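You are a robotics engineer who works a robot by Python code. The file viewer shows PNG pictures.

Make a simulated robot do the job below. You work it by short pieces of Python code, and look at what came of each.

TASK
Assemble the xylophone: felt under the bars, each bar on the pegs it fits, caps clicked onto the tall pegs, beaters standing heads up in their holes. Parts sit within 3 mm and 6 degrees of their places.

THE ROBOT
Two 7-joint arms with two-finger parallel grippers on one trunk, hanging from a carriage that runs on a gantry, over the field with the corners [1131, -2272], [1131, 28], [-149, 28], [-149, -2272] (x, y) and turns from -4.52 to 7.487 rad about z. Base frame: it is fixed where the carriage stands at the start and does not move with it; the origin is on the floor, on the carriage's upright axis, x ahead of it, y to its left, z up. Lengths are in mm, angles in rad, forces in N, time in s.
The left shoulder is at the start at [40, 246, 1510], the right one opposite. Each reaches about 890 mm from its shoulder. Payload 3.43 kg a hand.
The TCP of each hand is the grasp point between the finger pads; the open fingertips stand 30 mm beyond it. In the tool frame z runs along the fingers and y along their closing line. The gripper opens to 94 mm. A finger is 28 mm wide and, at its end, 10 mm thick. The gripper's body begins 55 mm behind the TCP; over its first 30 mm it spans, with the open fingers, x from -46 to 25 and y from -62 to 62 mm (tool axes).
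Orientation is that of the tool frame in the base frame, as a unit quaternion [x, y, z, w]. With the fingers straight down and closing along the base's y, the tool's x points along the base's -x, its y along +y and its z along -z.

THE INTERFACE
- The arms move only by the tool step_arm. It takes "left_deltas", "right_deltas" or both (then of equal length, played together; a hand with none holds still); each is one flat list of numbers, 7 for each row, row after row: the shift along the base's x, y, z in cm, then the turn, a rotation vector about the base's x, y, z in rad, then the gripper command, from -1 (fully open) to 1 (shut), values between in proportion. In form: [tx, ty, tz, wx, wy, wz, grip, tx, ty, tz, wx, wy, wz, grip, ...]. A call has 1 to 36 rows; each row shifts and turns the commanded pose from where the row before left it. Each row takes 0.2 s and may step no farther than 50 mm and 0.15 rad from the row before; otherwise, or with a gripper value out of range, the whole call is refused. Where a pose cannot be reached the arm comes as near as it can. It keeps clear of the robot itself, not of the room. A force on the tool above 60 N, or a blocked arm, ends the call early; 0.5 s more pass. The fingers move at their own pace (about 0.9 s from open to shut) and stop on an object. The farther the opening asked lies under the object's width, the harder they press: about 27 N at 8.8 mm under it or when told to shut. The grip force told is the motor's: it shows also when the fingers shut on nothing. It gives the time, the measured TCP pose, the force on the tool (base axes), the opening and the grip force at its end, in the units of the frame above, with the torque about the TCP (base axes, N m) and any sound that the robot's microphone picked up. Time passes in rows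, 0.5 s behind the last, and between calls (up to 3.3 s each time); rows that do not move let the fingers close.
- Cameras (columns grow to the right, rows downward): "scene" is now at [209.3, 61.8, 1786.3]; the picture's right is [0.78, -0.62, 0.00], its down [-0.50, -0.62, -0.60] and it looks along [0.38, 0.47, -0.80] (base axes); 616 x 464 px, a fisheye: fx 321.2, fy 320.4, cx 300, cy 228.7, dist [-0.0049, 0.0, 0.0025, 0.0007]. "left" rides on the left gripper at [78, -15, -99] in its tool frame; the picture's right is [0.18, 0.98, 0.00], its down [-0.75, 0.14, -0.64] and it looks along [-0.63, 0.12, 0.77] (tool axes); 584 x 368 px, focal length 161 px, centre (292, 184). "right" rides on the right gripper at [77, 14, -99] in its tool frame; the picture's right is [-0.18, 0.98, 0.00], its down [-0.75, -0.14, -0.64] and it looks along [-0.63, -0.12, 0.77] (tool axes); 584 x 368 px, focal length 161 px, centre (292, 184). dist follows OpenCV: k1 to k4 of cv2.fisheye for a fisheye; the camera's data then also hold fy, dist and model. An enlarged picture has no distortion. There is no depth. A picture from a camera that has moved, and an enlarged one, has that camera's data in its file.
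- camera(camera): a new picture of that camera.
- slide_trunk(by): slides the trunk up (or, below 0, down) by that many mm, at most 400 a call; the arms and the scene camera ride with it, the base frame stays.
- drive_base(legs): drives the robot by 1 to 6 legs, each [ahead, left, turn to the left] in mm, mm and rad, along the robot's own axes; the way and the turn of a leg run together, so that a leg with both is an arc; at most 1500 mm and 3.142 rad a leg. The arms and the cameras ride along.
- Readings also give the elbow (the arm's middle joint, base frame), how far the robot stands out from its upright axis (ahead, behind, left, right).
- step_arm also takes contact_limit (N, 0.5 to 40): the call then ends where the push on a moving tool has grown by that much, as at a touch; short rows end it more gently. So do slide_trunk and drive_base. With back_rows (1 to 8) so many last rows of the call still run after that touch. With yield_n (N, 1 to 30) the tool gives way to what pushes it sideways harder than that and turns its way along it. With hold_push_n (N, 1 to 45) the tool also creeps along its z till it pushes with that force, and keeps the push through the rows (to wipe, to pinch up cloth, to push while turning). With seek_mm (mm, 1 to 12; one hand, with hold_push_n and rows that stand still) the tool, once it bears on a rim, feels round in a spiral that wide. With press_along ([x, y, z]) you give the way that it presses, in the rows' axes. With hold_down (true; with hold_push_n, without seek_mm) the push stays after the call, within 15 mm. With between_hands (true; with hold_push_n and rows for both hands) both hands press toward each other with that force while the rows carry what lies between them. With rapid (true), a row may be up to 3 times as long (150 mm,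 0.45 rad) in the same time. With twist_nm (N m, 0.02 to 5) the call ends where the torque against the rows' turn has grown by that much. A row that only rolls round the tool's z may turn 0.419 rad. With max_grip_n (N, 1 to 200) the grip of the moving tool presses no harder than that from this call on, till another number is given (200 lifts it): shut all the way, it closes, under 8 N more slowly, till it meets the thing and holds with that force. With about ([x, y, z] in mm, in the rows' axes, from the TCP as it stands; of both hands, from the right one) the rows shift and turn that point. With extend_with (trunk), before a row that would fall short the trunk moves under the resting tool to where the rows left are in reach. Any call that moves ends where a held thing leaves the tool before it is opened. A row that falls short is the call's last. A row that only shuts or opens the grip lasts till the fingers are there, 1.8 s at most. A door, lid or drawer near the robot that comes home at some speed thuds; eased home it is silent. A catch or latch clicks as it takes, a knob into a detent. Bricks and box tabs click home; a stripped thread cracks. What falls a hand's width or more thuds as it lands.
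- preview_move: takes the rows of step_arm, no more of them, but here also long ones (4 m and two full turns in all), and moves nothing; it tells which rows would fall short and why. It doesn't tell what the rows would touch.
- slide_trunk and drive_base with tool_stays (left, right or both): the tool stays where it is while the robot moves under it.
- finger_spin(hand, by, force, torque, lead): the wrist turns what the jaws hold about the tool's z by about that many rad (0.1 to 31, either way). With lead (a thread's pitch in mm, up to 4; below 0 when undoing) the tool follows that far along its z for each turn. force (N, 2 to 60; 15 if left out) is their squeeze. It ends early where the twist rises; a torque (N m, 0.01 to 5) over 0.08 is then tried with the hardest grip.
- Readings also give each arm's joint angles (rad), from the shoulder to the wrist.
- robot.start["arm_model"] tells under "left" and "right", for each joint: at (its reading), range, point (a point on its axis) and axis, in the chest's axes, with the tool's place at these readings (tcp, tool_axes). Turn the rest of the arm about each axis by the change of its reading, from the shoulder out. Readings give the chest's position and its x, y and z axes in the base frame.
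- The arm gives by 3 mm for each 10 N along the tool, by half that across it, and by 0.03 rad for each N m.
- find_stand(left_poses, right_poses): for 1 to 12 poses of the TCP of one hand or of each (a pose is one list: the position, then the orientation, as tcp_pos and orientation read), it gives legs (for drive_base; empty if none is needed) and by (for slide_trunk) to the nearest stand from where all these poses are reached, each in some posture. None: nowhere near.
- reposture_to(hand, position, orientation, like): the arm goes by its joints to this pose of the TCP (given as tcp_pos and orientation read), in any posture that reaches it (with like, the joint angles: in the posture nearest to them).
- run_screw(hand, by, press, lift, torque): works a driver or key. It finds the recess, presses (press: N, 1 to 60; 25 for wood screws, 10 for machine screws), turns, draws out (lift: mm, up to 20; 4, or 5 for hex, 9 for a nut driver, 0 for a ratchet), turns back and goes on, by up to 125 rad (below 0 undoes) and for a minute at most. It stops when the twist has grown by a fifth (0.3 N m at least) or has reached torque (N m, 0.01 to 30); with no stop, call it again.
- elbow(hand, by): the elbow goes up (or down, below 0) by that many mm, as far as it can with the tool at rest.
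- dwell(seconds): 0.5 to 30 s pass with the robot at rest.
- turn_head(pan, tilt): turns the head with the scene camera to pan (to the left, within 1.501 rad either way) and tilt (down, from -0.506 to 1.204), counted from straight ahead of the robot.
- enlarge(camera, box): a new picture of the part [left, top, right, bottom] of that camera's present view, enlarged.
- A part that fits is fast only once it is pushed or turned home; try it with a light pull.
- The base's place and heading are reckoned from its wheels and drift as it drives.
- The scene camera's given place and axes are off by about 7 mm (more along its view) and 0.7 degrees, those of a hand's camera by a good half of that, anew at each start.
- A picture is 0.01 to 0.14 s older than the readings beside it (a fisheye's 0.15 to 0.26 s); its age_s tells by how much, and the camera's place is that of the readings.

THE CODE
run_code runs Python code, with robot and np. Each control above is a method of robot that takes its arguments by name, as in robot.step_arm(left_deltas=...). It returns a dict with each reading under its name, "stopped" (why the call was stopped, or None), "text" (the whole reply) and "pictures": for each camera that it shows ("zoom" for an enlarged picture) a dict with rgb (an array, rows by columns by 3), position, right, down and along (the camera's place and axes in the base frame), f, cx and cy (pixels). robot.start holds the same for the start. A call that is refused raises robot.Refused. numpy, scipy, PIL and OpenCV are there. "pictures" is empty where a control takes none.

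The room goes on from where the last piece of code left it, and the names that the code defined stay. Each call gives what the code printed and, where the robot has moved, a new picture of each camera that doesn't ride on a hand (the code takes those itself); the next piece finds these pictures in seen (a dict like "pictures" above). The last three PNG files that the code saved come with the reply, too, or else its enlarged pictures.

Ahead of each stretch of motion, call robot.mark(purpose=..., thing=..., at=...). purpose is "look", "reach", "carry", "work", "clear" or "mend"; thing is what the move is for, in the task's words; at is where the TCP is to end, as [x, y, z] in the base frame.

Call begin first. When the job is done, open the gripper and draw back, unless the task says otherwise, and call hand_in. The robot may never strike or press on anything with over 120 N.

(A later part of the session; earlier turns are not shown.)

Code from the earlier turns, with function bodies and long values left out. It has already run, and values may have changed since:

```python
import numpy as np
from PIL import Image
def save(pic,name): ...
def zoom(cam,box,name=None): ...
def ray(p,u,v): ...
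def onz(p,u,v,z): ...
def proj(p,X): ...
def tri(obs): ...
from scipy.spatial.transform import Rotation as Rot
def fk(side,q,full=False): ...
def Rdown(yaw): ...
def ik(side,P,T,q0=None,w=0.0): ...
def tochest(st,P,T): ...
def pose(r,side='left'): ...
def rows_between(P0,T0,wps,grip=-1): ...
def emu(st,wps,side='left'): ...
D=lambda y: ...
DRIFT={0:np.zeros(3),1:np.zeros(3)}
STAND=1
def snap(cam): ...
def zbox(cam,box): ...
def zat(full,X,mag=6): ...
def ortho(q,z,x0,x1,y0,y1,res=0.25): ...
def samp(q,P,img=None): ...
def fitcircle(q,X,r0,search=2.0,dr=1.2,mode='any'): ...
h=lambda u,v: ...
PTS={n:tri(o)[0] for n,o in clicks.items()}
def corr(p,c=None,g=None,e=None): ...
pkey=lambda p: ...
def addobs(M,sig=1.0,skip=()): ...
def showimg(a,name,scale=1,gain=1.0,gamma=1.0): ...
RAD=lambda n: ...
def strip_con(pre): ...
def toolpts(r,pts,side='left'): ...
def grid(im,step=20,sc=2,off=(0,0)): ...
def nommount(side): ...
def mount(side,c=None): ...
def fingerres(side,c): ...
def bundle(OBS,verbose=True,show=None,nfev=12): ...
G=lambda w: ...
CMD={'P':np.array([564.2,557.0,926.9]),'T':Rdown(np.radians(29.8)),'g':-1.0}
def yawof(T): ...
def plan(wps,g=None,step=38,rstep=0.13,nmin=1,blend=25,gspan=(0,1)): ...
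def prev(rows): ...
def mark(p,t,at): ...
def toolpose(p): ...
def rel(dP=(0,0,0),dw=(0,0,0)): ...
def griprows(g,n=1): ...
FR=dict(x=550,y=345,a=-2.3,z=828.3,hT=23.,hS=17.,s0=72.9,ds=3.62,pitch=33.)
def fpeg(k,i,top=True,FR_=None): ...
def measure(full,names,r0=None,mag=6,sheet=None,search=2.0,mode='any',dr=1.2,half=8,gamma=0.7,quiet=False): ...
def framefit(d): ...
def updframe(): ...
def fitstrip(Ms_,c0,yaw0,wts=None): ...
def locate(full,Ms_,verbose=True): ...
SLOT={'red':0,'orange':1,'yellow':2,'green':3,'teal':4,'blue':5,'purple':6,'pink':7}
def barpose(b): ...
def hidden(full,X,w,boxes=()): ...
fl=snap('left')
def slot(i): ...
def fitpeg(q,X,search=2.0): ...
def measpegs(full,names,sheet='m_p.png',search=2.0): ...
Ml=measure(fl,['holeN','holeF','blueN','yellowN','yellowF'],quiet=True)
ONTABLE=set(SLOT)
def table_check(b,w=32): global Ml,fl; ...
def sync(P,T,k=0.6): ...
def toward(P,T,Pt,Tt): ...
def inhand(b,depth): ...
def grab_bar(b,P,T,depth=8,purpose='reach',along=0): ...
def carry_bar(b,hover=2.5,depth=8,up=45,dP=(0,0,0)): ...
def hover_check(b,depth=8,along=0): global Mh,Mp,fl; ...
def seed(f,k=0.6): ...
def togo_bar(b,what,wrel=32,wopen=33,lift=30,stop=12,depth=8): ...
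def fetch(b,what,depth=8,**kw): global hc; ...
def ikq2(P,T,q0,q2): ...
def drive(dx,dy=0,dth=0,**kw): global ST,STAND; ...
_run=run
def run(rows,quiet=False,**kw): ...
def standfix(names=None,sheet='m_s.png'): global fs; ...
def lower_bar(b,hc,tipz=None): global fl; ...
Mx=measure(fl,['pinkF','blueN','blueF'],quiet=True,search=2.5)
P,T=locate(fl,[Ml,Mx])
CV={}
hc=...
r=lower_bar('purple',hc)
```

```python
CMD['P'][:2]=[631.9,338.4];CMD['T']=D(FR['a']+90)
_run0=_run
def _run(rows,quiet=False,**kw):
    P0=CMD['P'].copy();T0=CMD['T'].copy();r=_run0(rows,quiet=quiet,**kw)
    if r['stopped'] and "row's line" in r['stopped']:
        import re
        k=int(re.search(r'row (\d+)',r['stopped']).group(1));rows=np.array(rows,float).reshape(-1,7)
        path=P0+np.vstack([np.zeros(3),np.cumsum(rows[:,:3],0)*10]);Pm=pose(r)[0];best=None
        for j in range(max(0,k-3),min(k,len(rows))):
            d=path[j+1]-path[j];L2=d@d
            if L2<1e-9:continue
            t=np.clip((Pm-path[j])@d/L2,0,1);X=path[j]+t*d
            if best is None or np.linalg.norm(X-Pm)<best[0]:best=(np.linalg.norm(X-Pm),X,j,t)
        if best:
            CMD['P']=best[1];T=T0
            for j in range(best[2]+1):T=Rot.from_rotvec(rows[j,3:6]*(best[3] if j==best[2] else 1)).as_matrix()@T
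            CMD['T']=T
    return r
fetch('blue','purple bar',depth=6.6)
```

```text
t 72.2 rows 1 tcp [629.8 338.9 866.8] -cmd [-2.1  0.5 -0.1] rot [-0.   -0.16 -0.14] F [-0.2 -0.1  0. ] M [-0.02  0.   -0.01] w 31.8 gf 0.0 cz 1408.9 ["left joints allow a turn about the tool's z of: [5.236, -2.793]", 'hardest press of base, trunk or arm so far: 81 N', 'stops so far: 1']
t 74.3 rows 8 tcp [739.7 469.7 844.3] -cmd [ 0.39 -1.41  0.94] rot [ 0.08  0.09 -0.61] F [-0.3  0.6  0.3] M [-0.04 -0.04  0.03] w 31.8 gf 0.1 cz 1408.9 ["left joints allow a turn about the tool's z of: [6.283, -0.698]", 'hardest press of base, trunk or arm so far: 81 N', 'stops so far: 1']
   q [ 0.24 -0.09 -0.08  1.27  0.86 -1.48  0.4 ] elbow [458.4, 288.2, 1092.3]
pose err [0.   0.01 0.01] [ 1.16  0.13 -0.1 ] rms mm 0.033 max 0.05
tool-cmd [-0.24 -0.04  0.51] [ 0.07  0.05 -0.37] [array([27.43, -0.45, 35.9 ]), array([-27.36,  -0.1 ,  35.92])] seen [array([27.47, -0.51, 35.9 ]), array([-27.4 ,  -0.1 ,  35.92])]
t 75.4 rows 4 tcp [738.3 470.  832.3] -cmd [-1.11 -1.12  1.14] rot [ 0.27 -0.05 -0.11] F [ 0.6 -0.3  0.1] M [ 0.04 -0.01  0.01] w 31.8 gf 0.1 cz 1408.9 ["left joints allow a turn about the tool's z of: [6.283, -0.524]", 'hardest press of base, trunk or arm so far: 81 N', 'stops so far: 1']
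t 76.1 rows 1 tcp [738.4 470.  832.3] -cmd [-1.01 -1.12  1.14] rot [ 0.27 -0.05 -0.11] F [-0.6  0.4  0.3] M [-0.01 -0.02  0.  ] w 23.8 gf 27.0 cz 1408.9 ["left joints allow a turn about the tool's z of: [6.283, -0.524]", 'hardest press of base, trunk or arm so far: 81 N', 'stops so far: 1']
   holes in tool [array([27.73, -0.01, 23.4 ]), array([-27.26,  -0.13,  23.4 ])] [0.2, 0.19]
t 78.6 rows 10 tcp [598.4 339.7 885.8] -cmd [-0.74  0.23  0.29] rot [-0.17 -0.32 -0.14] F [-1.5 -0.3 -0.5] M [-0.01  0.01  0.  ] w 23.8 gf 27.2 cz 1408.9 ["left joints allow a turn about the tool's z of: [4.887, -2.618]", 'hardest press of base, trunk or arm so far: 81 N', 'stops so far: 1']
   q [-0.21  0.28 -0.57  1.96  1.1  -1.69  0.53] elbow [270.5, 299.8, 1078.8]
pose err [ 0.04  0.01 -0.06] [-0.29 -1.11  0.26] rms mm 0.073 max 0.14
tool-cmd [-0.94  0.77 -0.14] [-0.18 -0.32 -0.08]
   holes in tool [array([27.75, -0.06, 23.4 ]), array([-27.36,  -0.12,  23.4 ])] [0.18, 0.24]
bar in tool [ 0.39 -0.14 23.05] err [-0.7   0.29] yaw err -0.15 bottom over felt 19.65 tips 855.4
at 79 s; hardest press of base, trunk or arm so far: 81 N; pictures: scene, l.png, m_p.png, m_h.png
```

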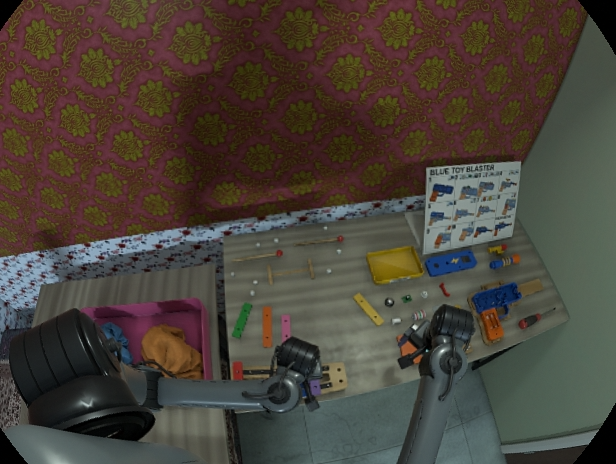

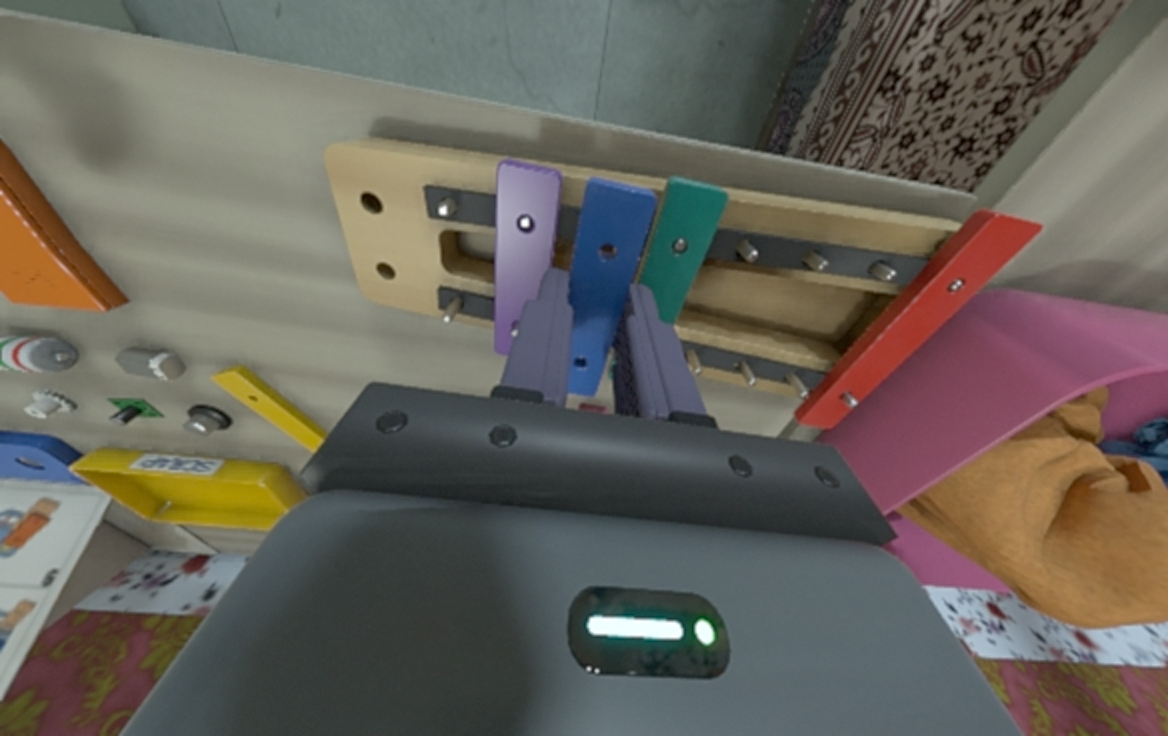

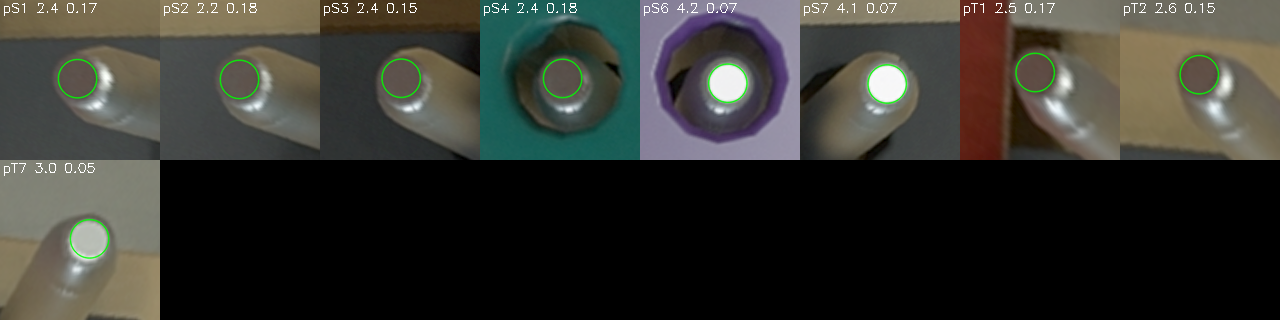

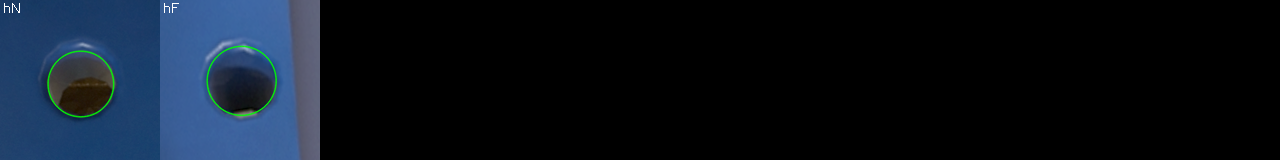

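```python
def place_between(b,hc):
    global fl
    r=lower_bar(b,hc,tipz=FR['z']+14+0.2)
    im1=np.array(Image.open('a.png'))
    if r['stopped'] and r['left_tcp_pos'][2]>FR['z']+14+30+2.5:print('stopped high');return
    mark('clear',b+' bar',CMD['P']);r=run(griprows(G(31)),quiet=True)
    fl=snap('left');i=SLOT[b]
    showimg(np.hstack([zat(fl,fpeg(k,i)-[0,0,4])['rgb'][50:320,120:470] for k in'ST']),'a.png',1.6,gamma=0.7)
    Image.fromarray(np.vstack([im1,np.array(Image.open('a.png'))])).save('a.png')
place_between('blue',hc)
```

```text
t 79.6 rows 4 tcp [598.6 340.  873.5] -cmd [-0.8   0.44  0.26] rot [-0.23  0.2  -0.32] F [0.1 0.3 0. ] M [-0.03 -0.03  0.01] w 23.8 gf 27.2 cz 1408.9 ["left joints allow a turn about the tool's z of: [5.061, -2.618]", 'hardest press of base, trunk or arm so far: 81 N', 'stops so far: 1']
   q [-0.22  0.23 -0.55  1.92  1.1  -1.66  0.49] elbow [276.4, 290.8, 1075.7]
asked -12.2 went [  0.82  -0.37 -12.2 ]
t 80.5 rows 1 tcp [598.3 340.3 873.6] -cmd [-1.1   0.74  0.36] rot [-0.07  0.2  -0.33] F [-0.7 -0.7 -0.1] M [ 0.   -0.01 -0.01] w 30.8 gf 0.1 cz 1408.9 ["left joints allow a turn about the tool's z of: [5.061, -2.618]", 'hardest press of base, trunk or arm so far: 81 N', 'stops so far: 1']
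at 81 s; hardest press of base, trunk or arm so far: 81 N; pictures: scene, a.png
```

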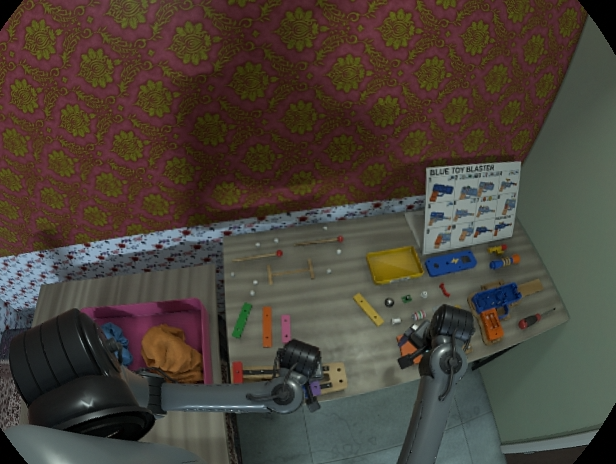

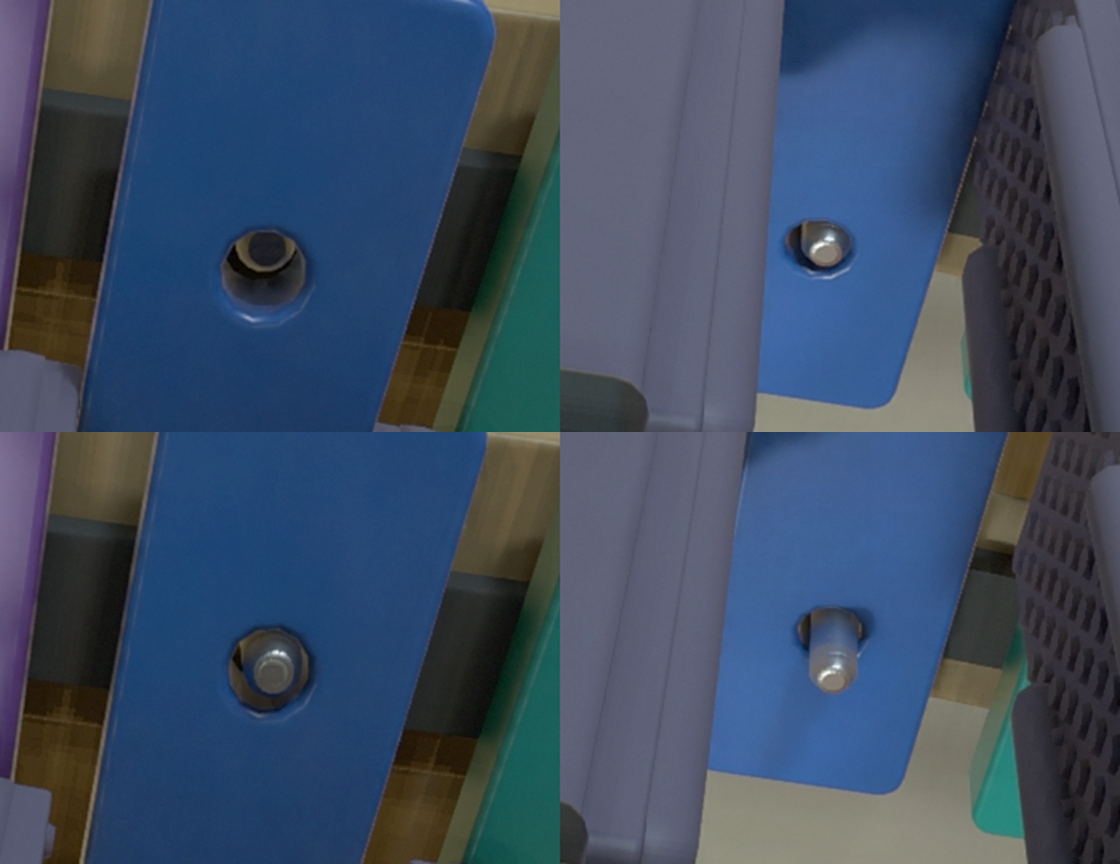

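```python
def togo_bar(b,what,wrel=32,wopen=33,lift=28,stop=12,depth=8):
    c,y=barpose(b);tgt=np.array([c[0],c[1],c[2]-depth+30])
    if CMD['g']>G(28):mark('clear',what,CMD['P']+[0,0,lift]);r=run(griprows(G(wrel)),quiet=True)
    up=np.r_[CMD['P'][:2],max(CMD['P'][2]+lift,900)];u=(up-tgt)[:2];u=u/np.linalg.norm(u)
    rows=plan([(up,None),(np.r_[tgt[:2]+u*22,tgt[2]+58],D(y)),(tgt+[0,0,stop+10],None),(tgt+[0,0,stop],None)],step=40,blend=16)
    mark('reach',b+' bar',tgt);return run(rows)
fetch('pink','blue bar',depth=6.6)
```

```text
t 82.6 rows 8 tcp [580.3 502.4 844.5] -cmd [-0.15  0.2   1.09] rot [ 0.24 -0.09 -0.11] F [ 0.6  0.3 -0.5] M [-0.03  0.01 -0.03] w 30.8 gf 0.0 cz 1408.6 ["left joints allow a turn about the tool's z of: [4.887, -3.665]", 'hardest press of base, trunk or arm so far: 81 N', 'stops so far: 1']
   q [-0.08 -0.02  0.1   1.65  0.97 -1.56 -0.14] elbow [353.8, 258.2, 1068.0]
pose err [0.01 0.06 0.02] [ 0.21 -0.9  -1.76] rms mm 0.167 max 0.35
tool-cmd [-0.4  -0.11  1.46] [ 0.15 -0.1   0.03] [array([23.72, -0.32, 36.82]), array([-23.82,  -0.35,  36.89])] seen [array([23.65, -0.25, 36.82]), array([-24.03,  -0.44,  36.89])]
t 83.7 rows 4 tcp [580.8 500.9 830.5] -cmd [ 0.19 -1.34 -0.33] rot [ 0.22 -0.05  0.06] F [-0.3 -0.2 -0.7] M [-0.01  0.01  0.02] w 30.8 gf 0.1 cz 1408.6 ["left joints allow a turn about the tool's z of: [5.585, -1.222]", 'hardest press of base, trunk or arm so far: 81 N', 'stops so far: 1']
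t 84.5 rows 1 tcp [580.8 500.9 830.4] -cmd [ 0.19 -1.34 -0.43] rot [ 0.22 -0.05  0.06] F [0.  0.  0.4] M [ 0.   -0.03  0.  ] w 23.7 gf 27.0 cz 1408.6 ["left joints allow a turn about the tool's z of: [5.585, -1.222]", 'hardest press of base, trunk or arm so far: 81 N', 'stops so far: 1']
   holes in tool [array([23.13,  0.22, 23.4 ]), array([-24.74,  -0.03,  23.4 ])] [0.19, 0.16]
t 87.1 rows 10 tcp [665.  337.1 886.2] -cmd [-0.09  0.27  0.69] rot [ 0.24  0.08 -0.14] F [-0.6  0.7  0.3] M [-0.02  0.02  0.  ] w 23.7 gf 26.6 cz 1409.3 ["left joints allow a turn about the tool's z of: [5.061, -2.618]", 'hardest press of base, trunk or arm so far: 81 N', 'stops so far: 1']
   q [-0.02  0.2  -0.65  1.78  1.11 -1.74  0.56] elbow [337.1, 311.9, 1076.5]
pose err [0.   0.03 0.01] [ 1.94 -0.32 -0.06] rms mm 0.057 max 0.13
tool-cmd [0.46 0.05 0.24] [ 0.15  0.03 -0.11]
   holes in tool [array([23.43,  0.12, 23.4 ]), array([-25.02,   0.04,  23.4 ])] [0.18, 0.24]
bar in tool [-0.14 -0.07 22.28] err [0.52 0.25] yaw err -0.2 bottom over felt 20.79 tips 855.8
at 87 s; hardest press of base, trunk or arm so far: 81 N; pictures: scene, l.png, m_p.png, m_h.png
```

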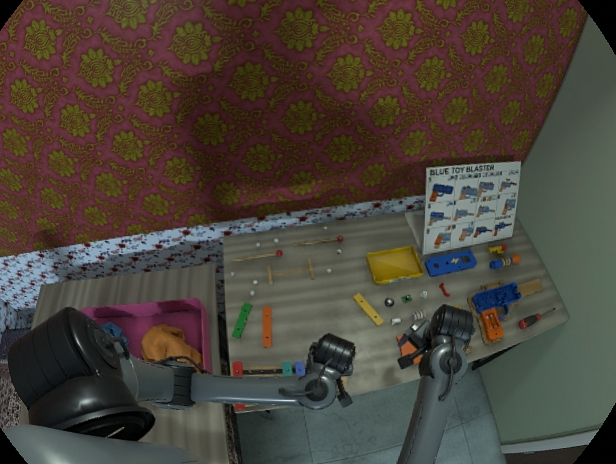

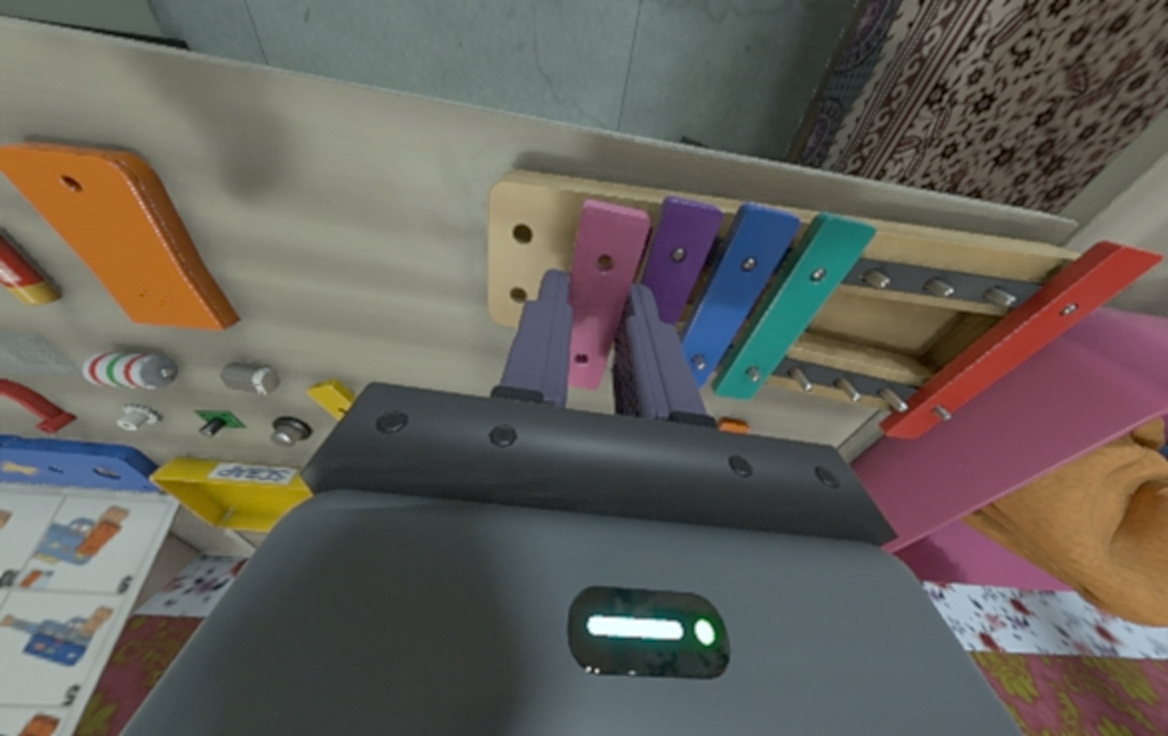

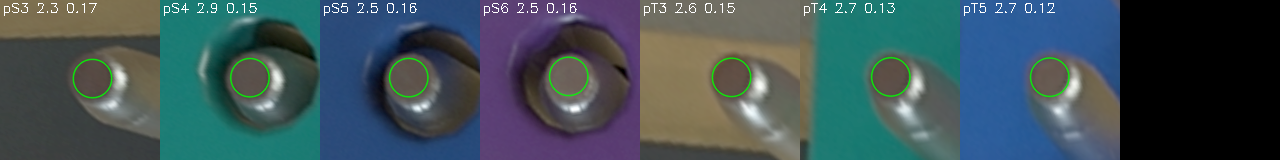

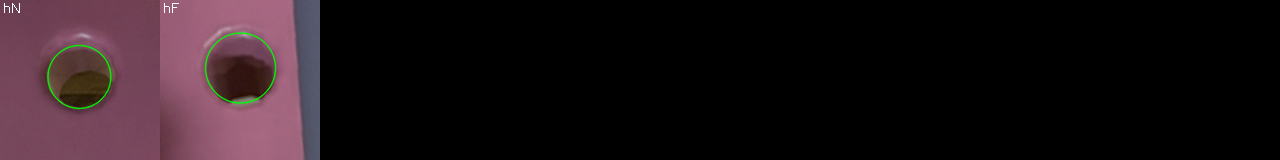

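```python
CV['holeN_a']=zat(fl,PTS['holeN']);CV['holeF_a']=zat(fl,PTS['holeF'])
Mf=measure(fl,['holeN'],sheet='m_l.png')
place_between('pink',hc)
```

```text
holeN     [ 0.55 -0.22  0.  ] r 4.72 rms 0.07
STOPPED: stopped in row 4 (left hand): the force on the tool changed by as much as was asked; the commanded pose now lies on the row's line, as far along as the tool got
t 88.6 rows 4 tcp [664.1 335.7 874.1] -cmd [0. 0. 0.] rot [0. 0. 0.] F [0.2 0.  0.3] M [-0.02  0.03 -0.02] w 23.7 gf 27.1 cz 1409.3 ["left joints allow a turn about the tool's z of: [5.236, -2.618]", 'hardest press of base, trunk or arm so far: 81 N', 'stops so far: 1', "stopped in row 4 (left hand): the force on the tool changed by as much as was asked; the commanded pose now lies on the row's line, as far along as the tool got"]
   q [-0.04  0.16 -0.61  1.75  1.11 -1.69  0.52] elbow [340.2, 298.7, 1071.4]
asked -12.6 went [ -0.53  -0.19 -11.56]
t 89.4 rows 1 tcp [664.2 335.9 874.1] -cmd [-0.63 -0.77  0.  ] rot [-0.26  0.34 -0.28] F [-0.1 -0.2 -0.4] M [ 0.   -0.06  0.01] w 30.7 gf 0.1 cz 1409.3 ["left joints allow a turn about the tool's z of: [5.236, -2.618]", 'hardest press of base, trunk or arm so far: 81 N', 'stops so far: 1']
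at 89 s; hardest press of base, trunk or arm so far: 81 N; pictures: scene, m_l.png, a.png
```

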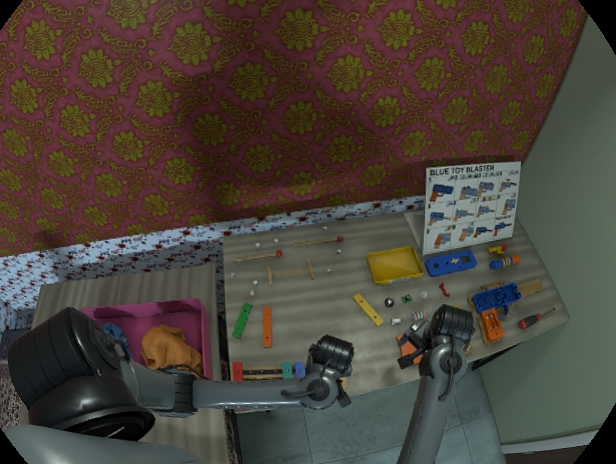

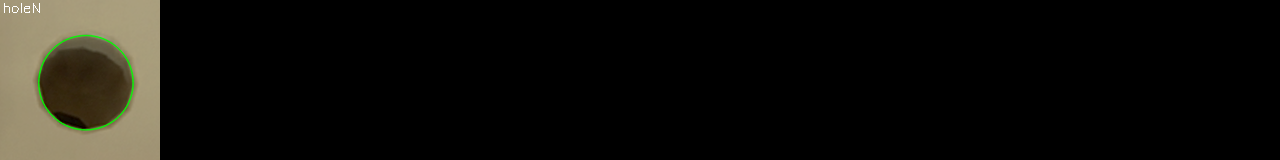

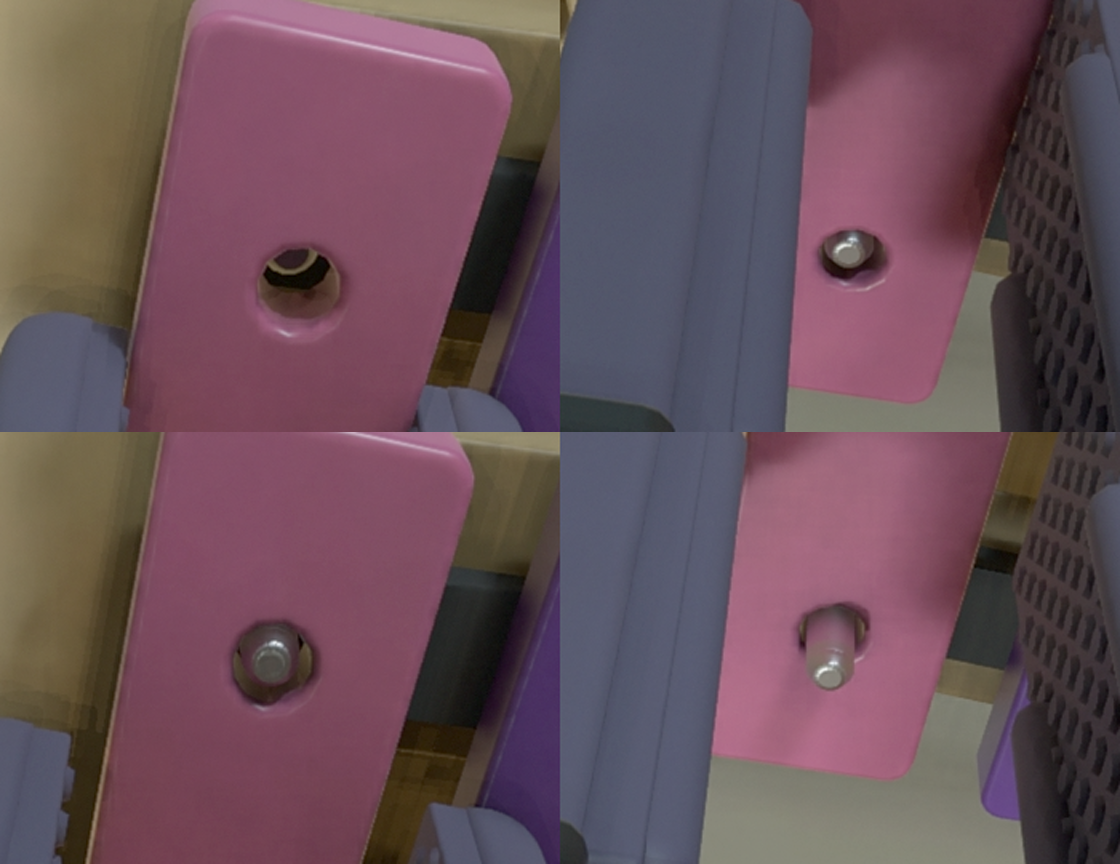

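```python
b='yellow';c,y=barpose(b);tgt=c+[0,0,22]
rows=plan([(np.r_[CMD['P'][:2],903],None),([725,440,903],D(95)),(np.r_[tgt[:2]+[-20,-6],tgt[2]+58],D(y)),(tgt+[0,0,22],None),(tgt+[0,0,12],None)],step=40,blend=18)
mark('reach','yellow bar',tgt);r=run(rows)
P,T=table_check(b)
seen_=[onz(corr(Ml[n][0]),*Ml[n][1],PTS[n][2])-PTS[n] for n in(b+'N',b+'F')]
if not r['stopped'] and max(np.linalg.norm(s) for s in seen_)<0.8 and np.linalg.norm(P-CMD['P'])<3:
    r=grab_bar(b,P,T,depth=7.6)
```

```text
t 91.9 rows 10 tcp [829.7 517.7 842.5] -cmd [-0.01 -0.66  0.47] rot [-0.23  0.28  0.11] F [ 0.1  0.6 -0.4] M [-0.01 -0.01 -0.01] w 30.7 gf 0.1 cz 1409.3 ["left joints allow a turn about the tool's z of: [6.283, -4.014]", 'hardest press of base, trunk or arm so far: 81 N', 'stops so far: 1']
   q [ 0.65 -0.16  0.17  0.67  0.72 -1.22  0.77] elbow [567.0, 326.2, 1160.5]
pose err [-0.    0.01  0.01] [1.16 0.3  0.22] rms mm 0.022 max 0.03
tool-cmd [-0.58 -0.79 -0.45] [-0.21  0.23  0.15] [array([32.33, -0.95, 33.55]), array([-33.36,  -1.12,  33.55])] seen [array([32.35, -0.98, 33.55]), array([-33.38,  -1.12,  33.55])]
t 93.2 rows 4 tcp [828.8 518.7 830.6] -cmd [-1.14  0.02 -0.01] rot [-0.17 -0.26 -0.41] F [ 0.   0.1 -0.1] M [-0.01 -0.04 -0.02] w 30.7 gf 0.0 cz 1409.3 ["left joints allow a turn about the tool's z of: [5.76, -2.618]", 'hardest press of base, trunk or arm so far: 81 N', 'stops so far: 1']
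t 93.9 rows 1 tcp [828.7 518.6 830.6] -cmd [-1.24 -0.08 -0.01] rot [-0.17 -0.26 -0.41] F [-0.8  0.   0.2] M [-0.01 -0.01 -0.01] w 23.8 gf 26.6 cz 1409.3 ["left joints allow a turn about the tool's z of: [5.76, -2.618]", 'hardest press of base, trunk or arm so far: 81 N', 'stops so far: 1']
   holes in tool [array([33.36,  0.07, 22.4 ]), array([-32.75,  -0.08,  22.4 ])] [0.21, 0.15]
at 94 s; hardest press of base, trunk or arm so far: 81 N; pictures: scene, l.png, m_l.png, m_h.png
```

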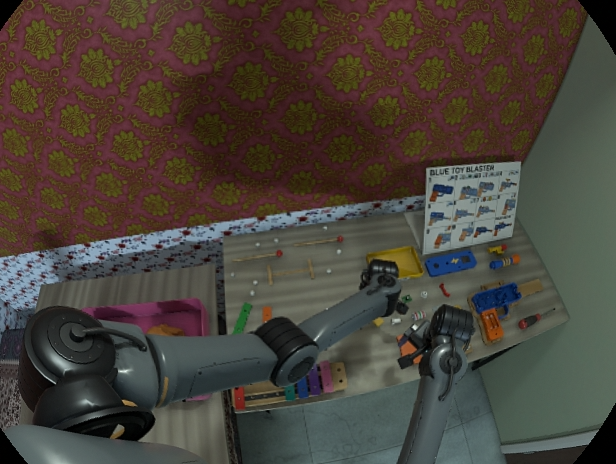

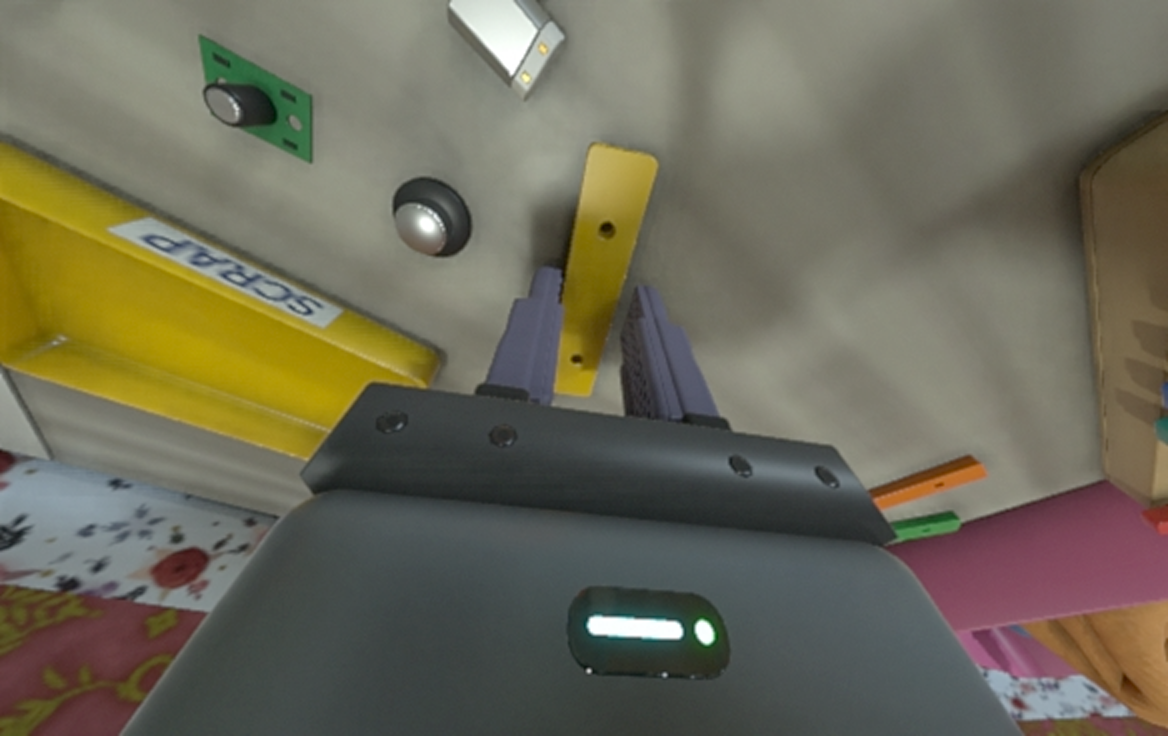

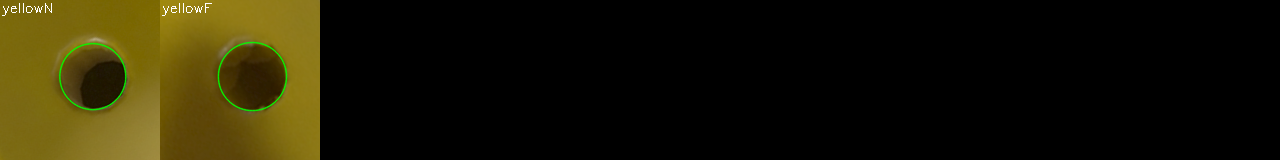

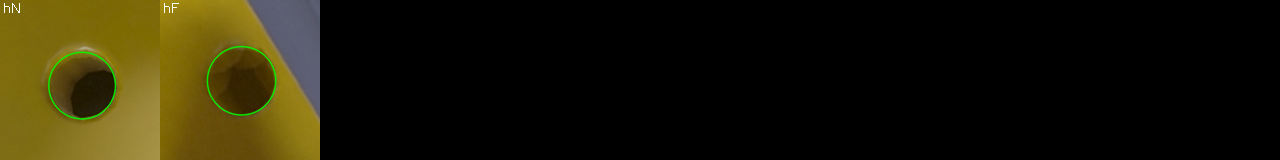

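```python
ONTABLE.discard('yellow');cs,ys=slot(2)
mark('carry','yellow bar',cs+[0,0,50])
r=run(plan([(CMD['P']+[0,0,30],None),(CMD['P']+[-30,-14,66],D(110))],step=30,blend=14))
if not r['stopped']:
    r=drive(-98)
    tgt=np.array([cs[0],cs[1],FR['z']+FR['hT']+2.5+9+30-7.6]);u=(CMD['P']-tgt)[:2];u/=np.linalg.norm(u)
    rows=plan([(np.r_[tgt[:2]+u*10,tgt[2]+17],D(ys)),(tgt,None)],step=34,blend=16)
    r=run(rows)
    if not r['stopped']:standfix();hc=hover_check('yellow',depth=7.6)
```

```text
t 95.2 rows 4 tcp [801.6 503.9 896.4] -cmd [ 1.66 -0.78 -0.21] rot [-0.07 -0.09 -0.21] F [-0.2 -0.3 -0.2] M [-0.01  0.04 -0.02] w 23.8 gf 27.4 cz 1409.3 ["left joints allow a turn about the tool's z of: [6.283, -2.443]", 'hardest press of base, trunk or arm so far: 81 N', 'stops so far: 1']
   q [ 0.48 -0.09 -0.1   1.06  0.99 -1.54  0.53] elbow [524.6, 322.2, 1127.0]
['time: 96.8', 'left_tcp_pos: [702.0, 504.0, 896.0]', 'left_orientation: [0.818, -0.575, 0.0, 0.0]', 'left_wrist_force: [-0.2, -0.3, 0.4]', 'left_wrist_torque: [-0.03, 0.02, -0.01]', 'left_gripper_width: 23.8', 'left_grasp_force: 27.0', 'left_joint angles: [0.483, -0.087, -0.103, 1.063, 0.995, -1.538, 0.532]', 'left_elbow: [426.2, 323.1, 1122.9]', 'right_tcp_pos: [784.0, 318.3, 962.2]', 'right_elbow: [598.5, 4.2, 1137.9]', 'robot x, y, heading: [336.6, 29.9, 0.521]', 'stands out: [609.0, 94.0, 308.0, 316.0]', 'chest position: [336.0, 25.0, 1409.4]', 'chest axes: [[0.8681, 0.4964, 0.0001], [-0.4964, 0.8681, -0.0001], [-0.0002, 0.0, 1.0]]', 'hardest press of base, trunk or arm so far: 81 N', 'stops so far: 1']
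t 99.4 rows 10 tcp [500.7 341.9 884.1] -cmd [ 0.48 -1.52 -0.41] rot [ 0.16 -0.    0.02] F [ 0.   0.6 -0.9] M [ 0.02 -0.02 -0.03] w 23.8 gf 26.2 cz 1409.8 ["left joints allow a turn about the tool's z of: [4.887, -2.618]", 'hardest press of base, trunk or arm so far: 81 N', 'stops so far: 1']
   q [-0.19  0.28 -0.59  1.94  1.16 -1.7   0.49] elbow [180.8, 309.7, 1083.9]
6 drift [ 0.46  0.98 -0.03] at frame [0.64 0.69] res 0.36089455045532765
pose err [ 0.01  0.1  -0.16] [ 0.31 -1.21  0.84] rms mm 0.086 max 0.19
tool-cmd [ 1.45 -0.62 -1.13] [ 0.01 -0.05  0.08]
   holes in tool [array([33.02,  0.23, 22.4 ]), array([-32.85,  -0.05,  22.4 ])] [0.29, 0.11]
bar in tool [ 0.19  0.07 22.21] err [ 1.39 -0.81] yaw err -0.16 bottom over felt 18.48 tips 853.4
at 99 s; hardest press of base, trunk or arm so far: 81 N; pictures: scene, l.png, m_p.png, m_h.png
```

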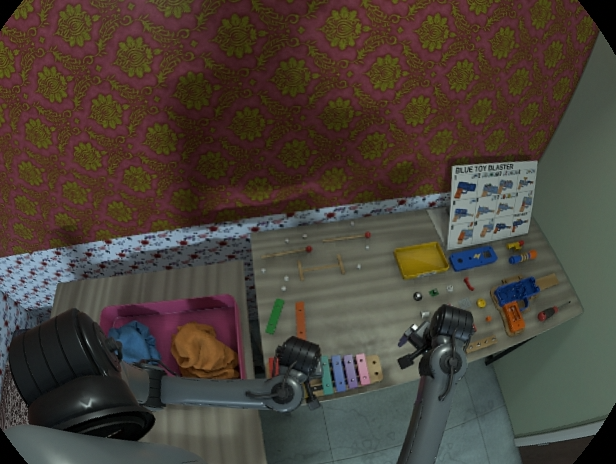

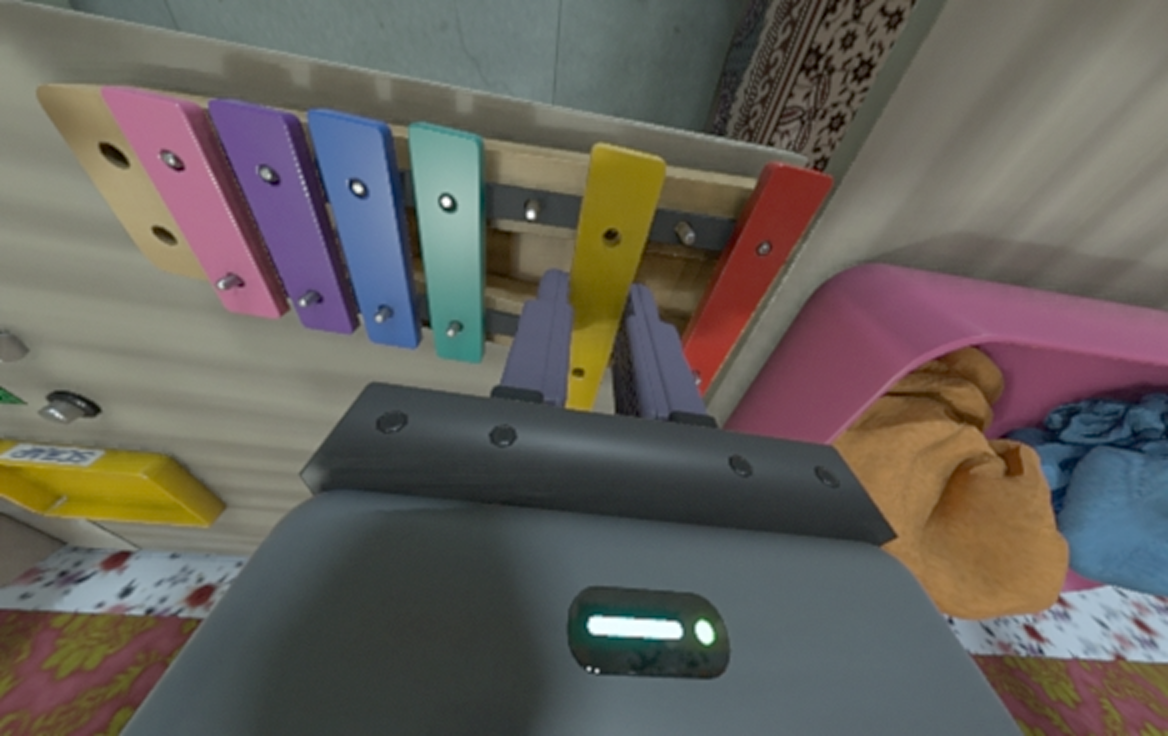

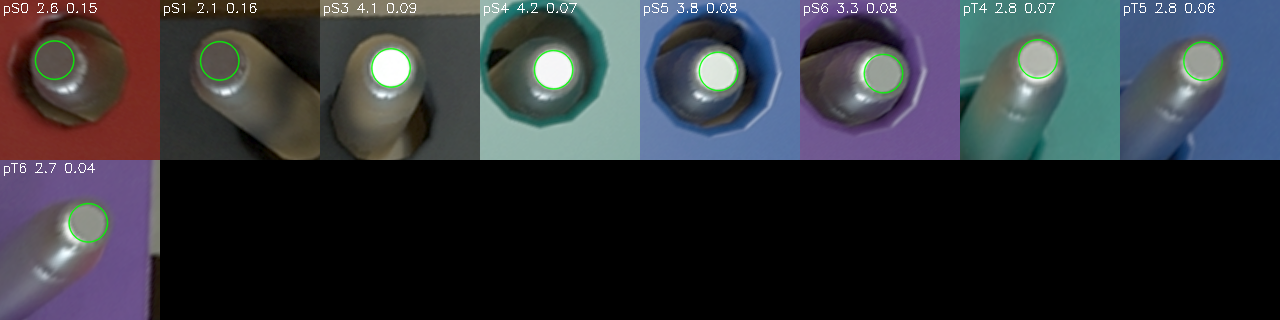

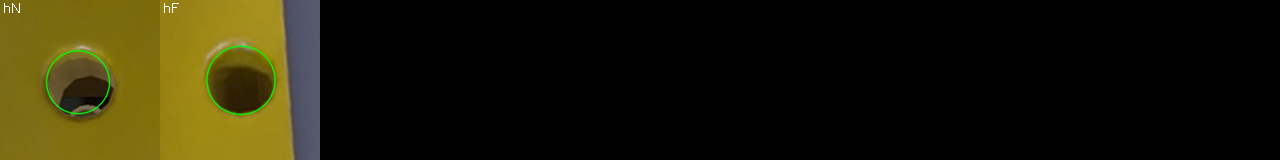

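```python
r=lower_bar('yellow',hc)
```

```text
t 100.9 rows 6 tcp [499.2 343.8 866.9] -cmd [-0.51 -0.06  1.65] rot [ 0.17 -0.02 -0.2 ] F [-1.  -0.1 -0.5] M [0.01 0.01 0.02] w 23.8 gf 26.8 cz 1409.8 ["left joints allow a turn about the tool's z of: [5.236, -2.793]", 'hardest press of base, trunk or arm so far: 81 N', 'stops so far: 1']
   q [-0.23  0.19 -0.51  1.88  1.15 -1.62  0.4 ] elbow [183.9, 277.3, 1079.6]
asked -18.6 went [ -1.38   0.82 -18.58]
at 101 s; hardest press of base, trunk or arm so far: 81 N; pictures: scene, a.png
```

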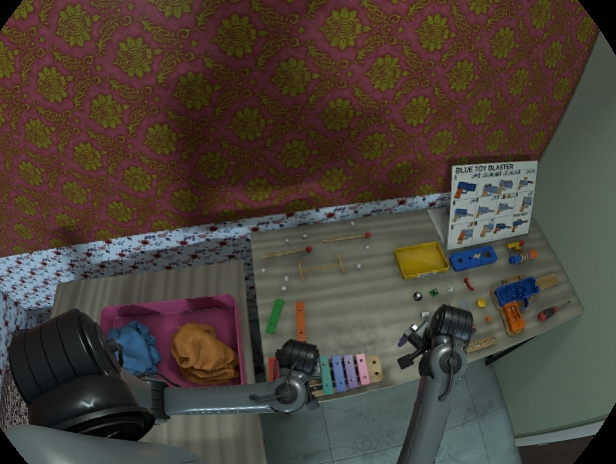

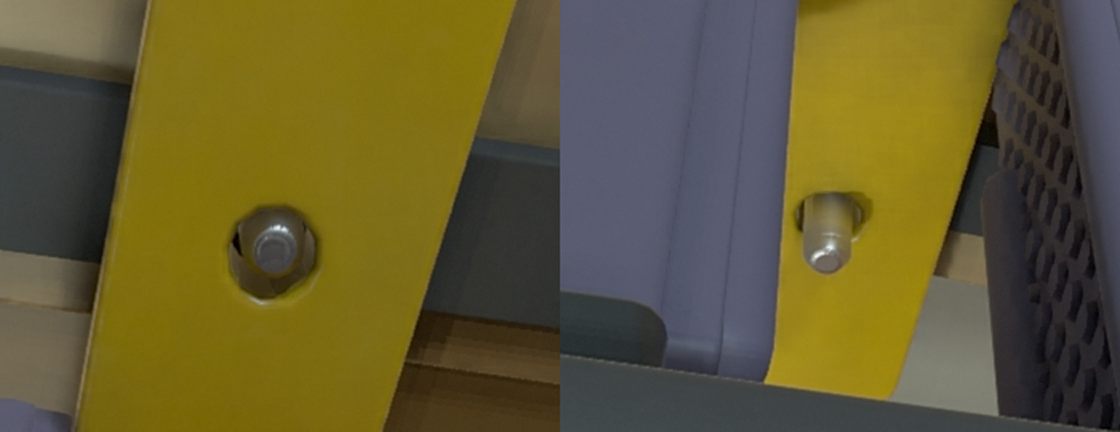

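```python
fetch('green','yellow bar',depth=6.6)
```

```text
t 101.9 rows 1 tcp [499.2 343.7 866.8] -cmd [-0.51 -0.16  1.55] rot [ 0.17 -0.02 -0.2 ] F [ 0.  -0.2 -0.8] M [0.03 0.03 0.  ] w 31.9 gf 0.1 cz 1409.8 ["left joints allow a turn about the tool's z of: [5.236, -2.793]", 'hardest press of base, trunk or arm so far: 81 N', 'stops so far: 1']
t 104.2 rows 9 tcp [456.2 549.1 843.4] -cmd [0.43 0.99 0.06] rot [-0.16  0.03 -0.35] F [-0.2  0.   0.5] M [ 0.03 -0.01 -0.04] w 31.9 gf 0.0 cz 1409.8 ["left joints allow a turn about the tool's z of: [4.538, -4.189]", 'hardest press of base, trunk or arm so far: 81 N', 'stops so far: 1']
   q [-0.03 -0.03  0.28  1.59  0.84 -1.55 -0.51] elbow [265.7, 266.7, 1067.9]
pose err [0.02 0.01 0.01] [ 1.47 -0.83 -0.88] rms mm 0.042 max 0.07
tool-cmd [ 1.3   1.43 -0.23] [-0.13 -0.13 -0.46] [array([32.77,  0.44, 35.18]), array([-29.16,   0.94,  35.16])] seen [array([32.82,  0.41, 35.18]), array([-29.2 ,   0.87,  35.16])]
t 105.4 rows 4 tcp [454.8 547.4 831.9] -cmd [-0.45 -0.14  0.47] rot [ 0.01 -0.15 -0.12] F [ 0.1 -0.1 -0.5] M [-0.02  0.01  0.  ] w 31.9 gf 0.1 cz 1409.8 ["left joints allow a turn about the tool's z of: [5.236, -1.571]", 'hardest press of base, trunk or arm so far: 81 N', 'stops so far: 1']
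t 106.4 rows 1 tcp [454.8 547.4 831.8] -cmd [-0.45 -0.14  0.37] rot [ 0.01 -0.15 -0.12] F [0.5 0.  0.4] M [0.01 0.01 0.01] w 24.1 gf 26.9 cz 1409.8 ["left joints allow a turn about the tool's z of: [5.236, -1.571]", 'hardest press of base, trunk or arm so far: 81 N', 'stops so far: 1']
   holes in tool [array([30.77, -0.4 , 23.4 ]), array([-31.28,   0.  ,  23.4 ])] [0.21, 0.21]
t 109.0 rows 11 tcp [532.  340.3 885.1] -cmd [-1.19 -1.8  -0.41] rot [-0.24 -0.08 -0.14] F [ 0.1 -0.2  0.1] M [0.02 0.01 0.  ] w 24.1 gf 26.4 cz 1409.7 ["left joints allow a turn about the tool's z of: [4.887, -2.618]", 'hardest press of base, trunk or arm so far: 81 N', 'stops so far: 1']
   q [-0.11  0.24 -0.61  1.87  1.12 -1.72  0.54] elbow [209.8, 311.8, 1077.2]
pose err [ 0.04  0.02 -0.02] [-0.31 -1.58  0.09] rms mm 0.097 max 0.19
tool-cmd [-0.24 -1.99 -0.24] [-0.18 -0.04 -0.06]
   holes in tool [array([30.58, -0.26, 23.4 ]), array([-31.47,   0.13,  23.4 ])] [0.25, 0.22]
bar in tool [-0.43 -0.06 23.39] err [-0.14 -1.63] yaw err 0.29 bottom over felt 19.21 tips 855.3
at 109 s; hardest press of base, trunk or arm so far: 81 N; pictures: scene, l.png, m_p.png, m_h.png
```

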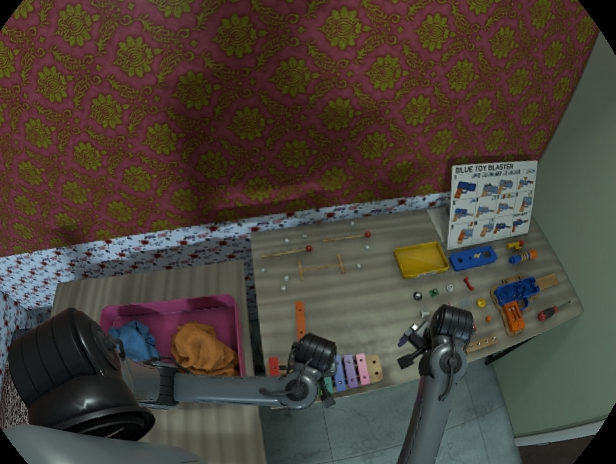

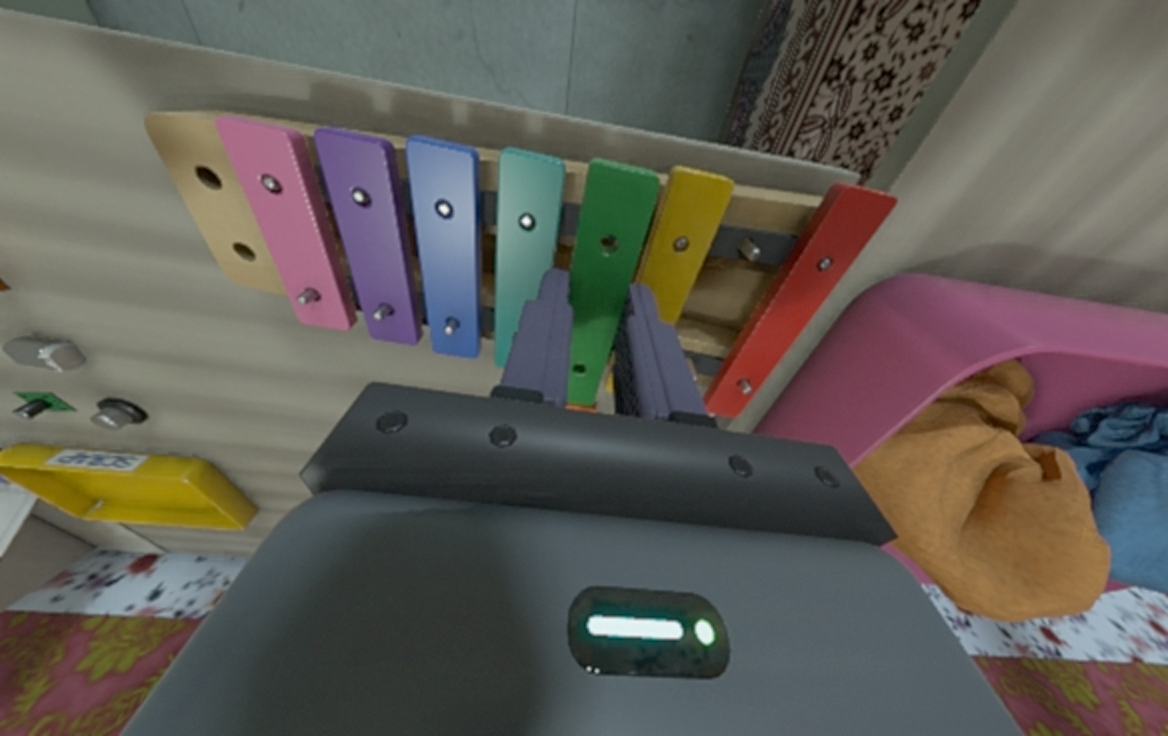

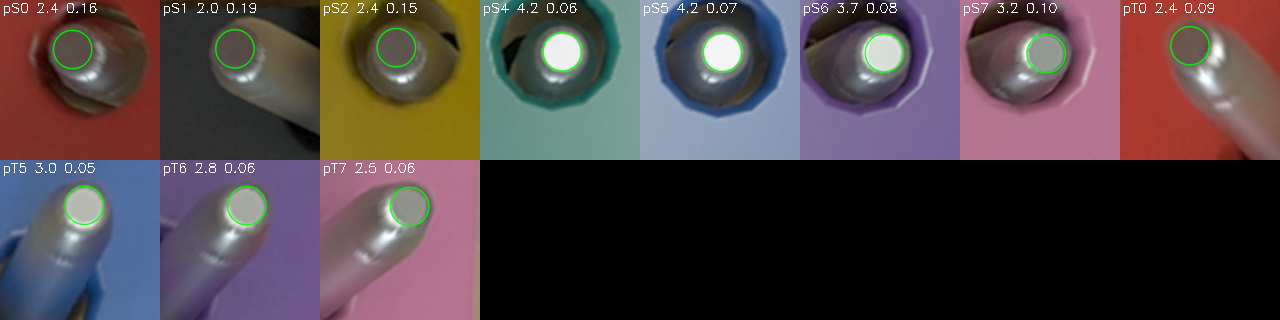

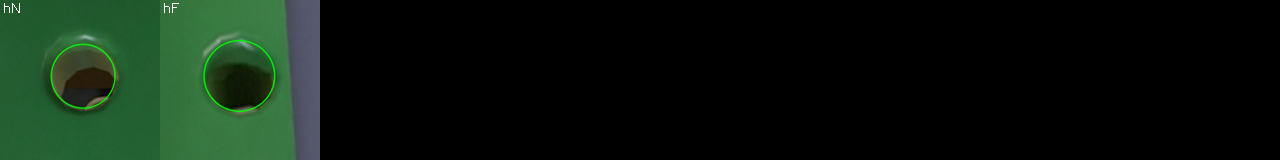

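```python
place_between('green',hc)
```

```text
STOPPED: stopped in row 3 (left hand): the force on the tool changed by as much as was asked; the commanded pose now lies on the row's line, as far along as the tool got
t 110.2 rows 4 tcp [532.6 342.2 882.2] -cmd [0. 0. 0.] rot [0. 0. 0.] F [ 0.  -0.6  0.2] M [-0.01  0.01  0.02] w 24.1 gf 27.0 cz 1409.7 ["left joints allow a turn about the tool's z of: [5.061, -2.618]", 'hardest press of base, trunk or arm so far: 81 N', 'stops so far: 1', "stopped in row 3 (left hand): the force on the tool changed by as much as was asked; the commanded pose now lies on the row's line, as far along as the tool got"]
   q [-0.11  0.23 -0.59  1.86  1.11 -1.71  0.52] elbow [207.7, 303.4, 1075.6]
asked -12.1 went [ 0.16  1.55 -3.17]
stopped high
at 110 s; hardest press of base, trunk or arm so far: 81 N; pictures: scene, a.png
```

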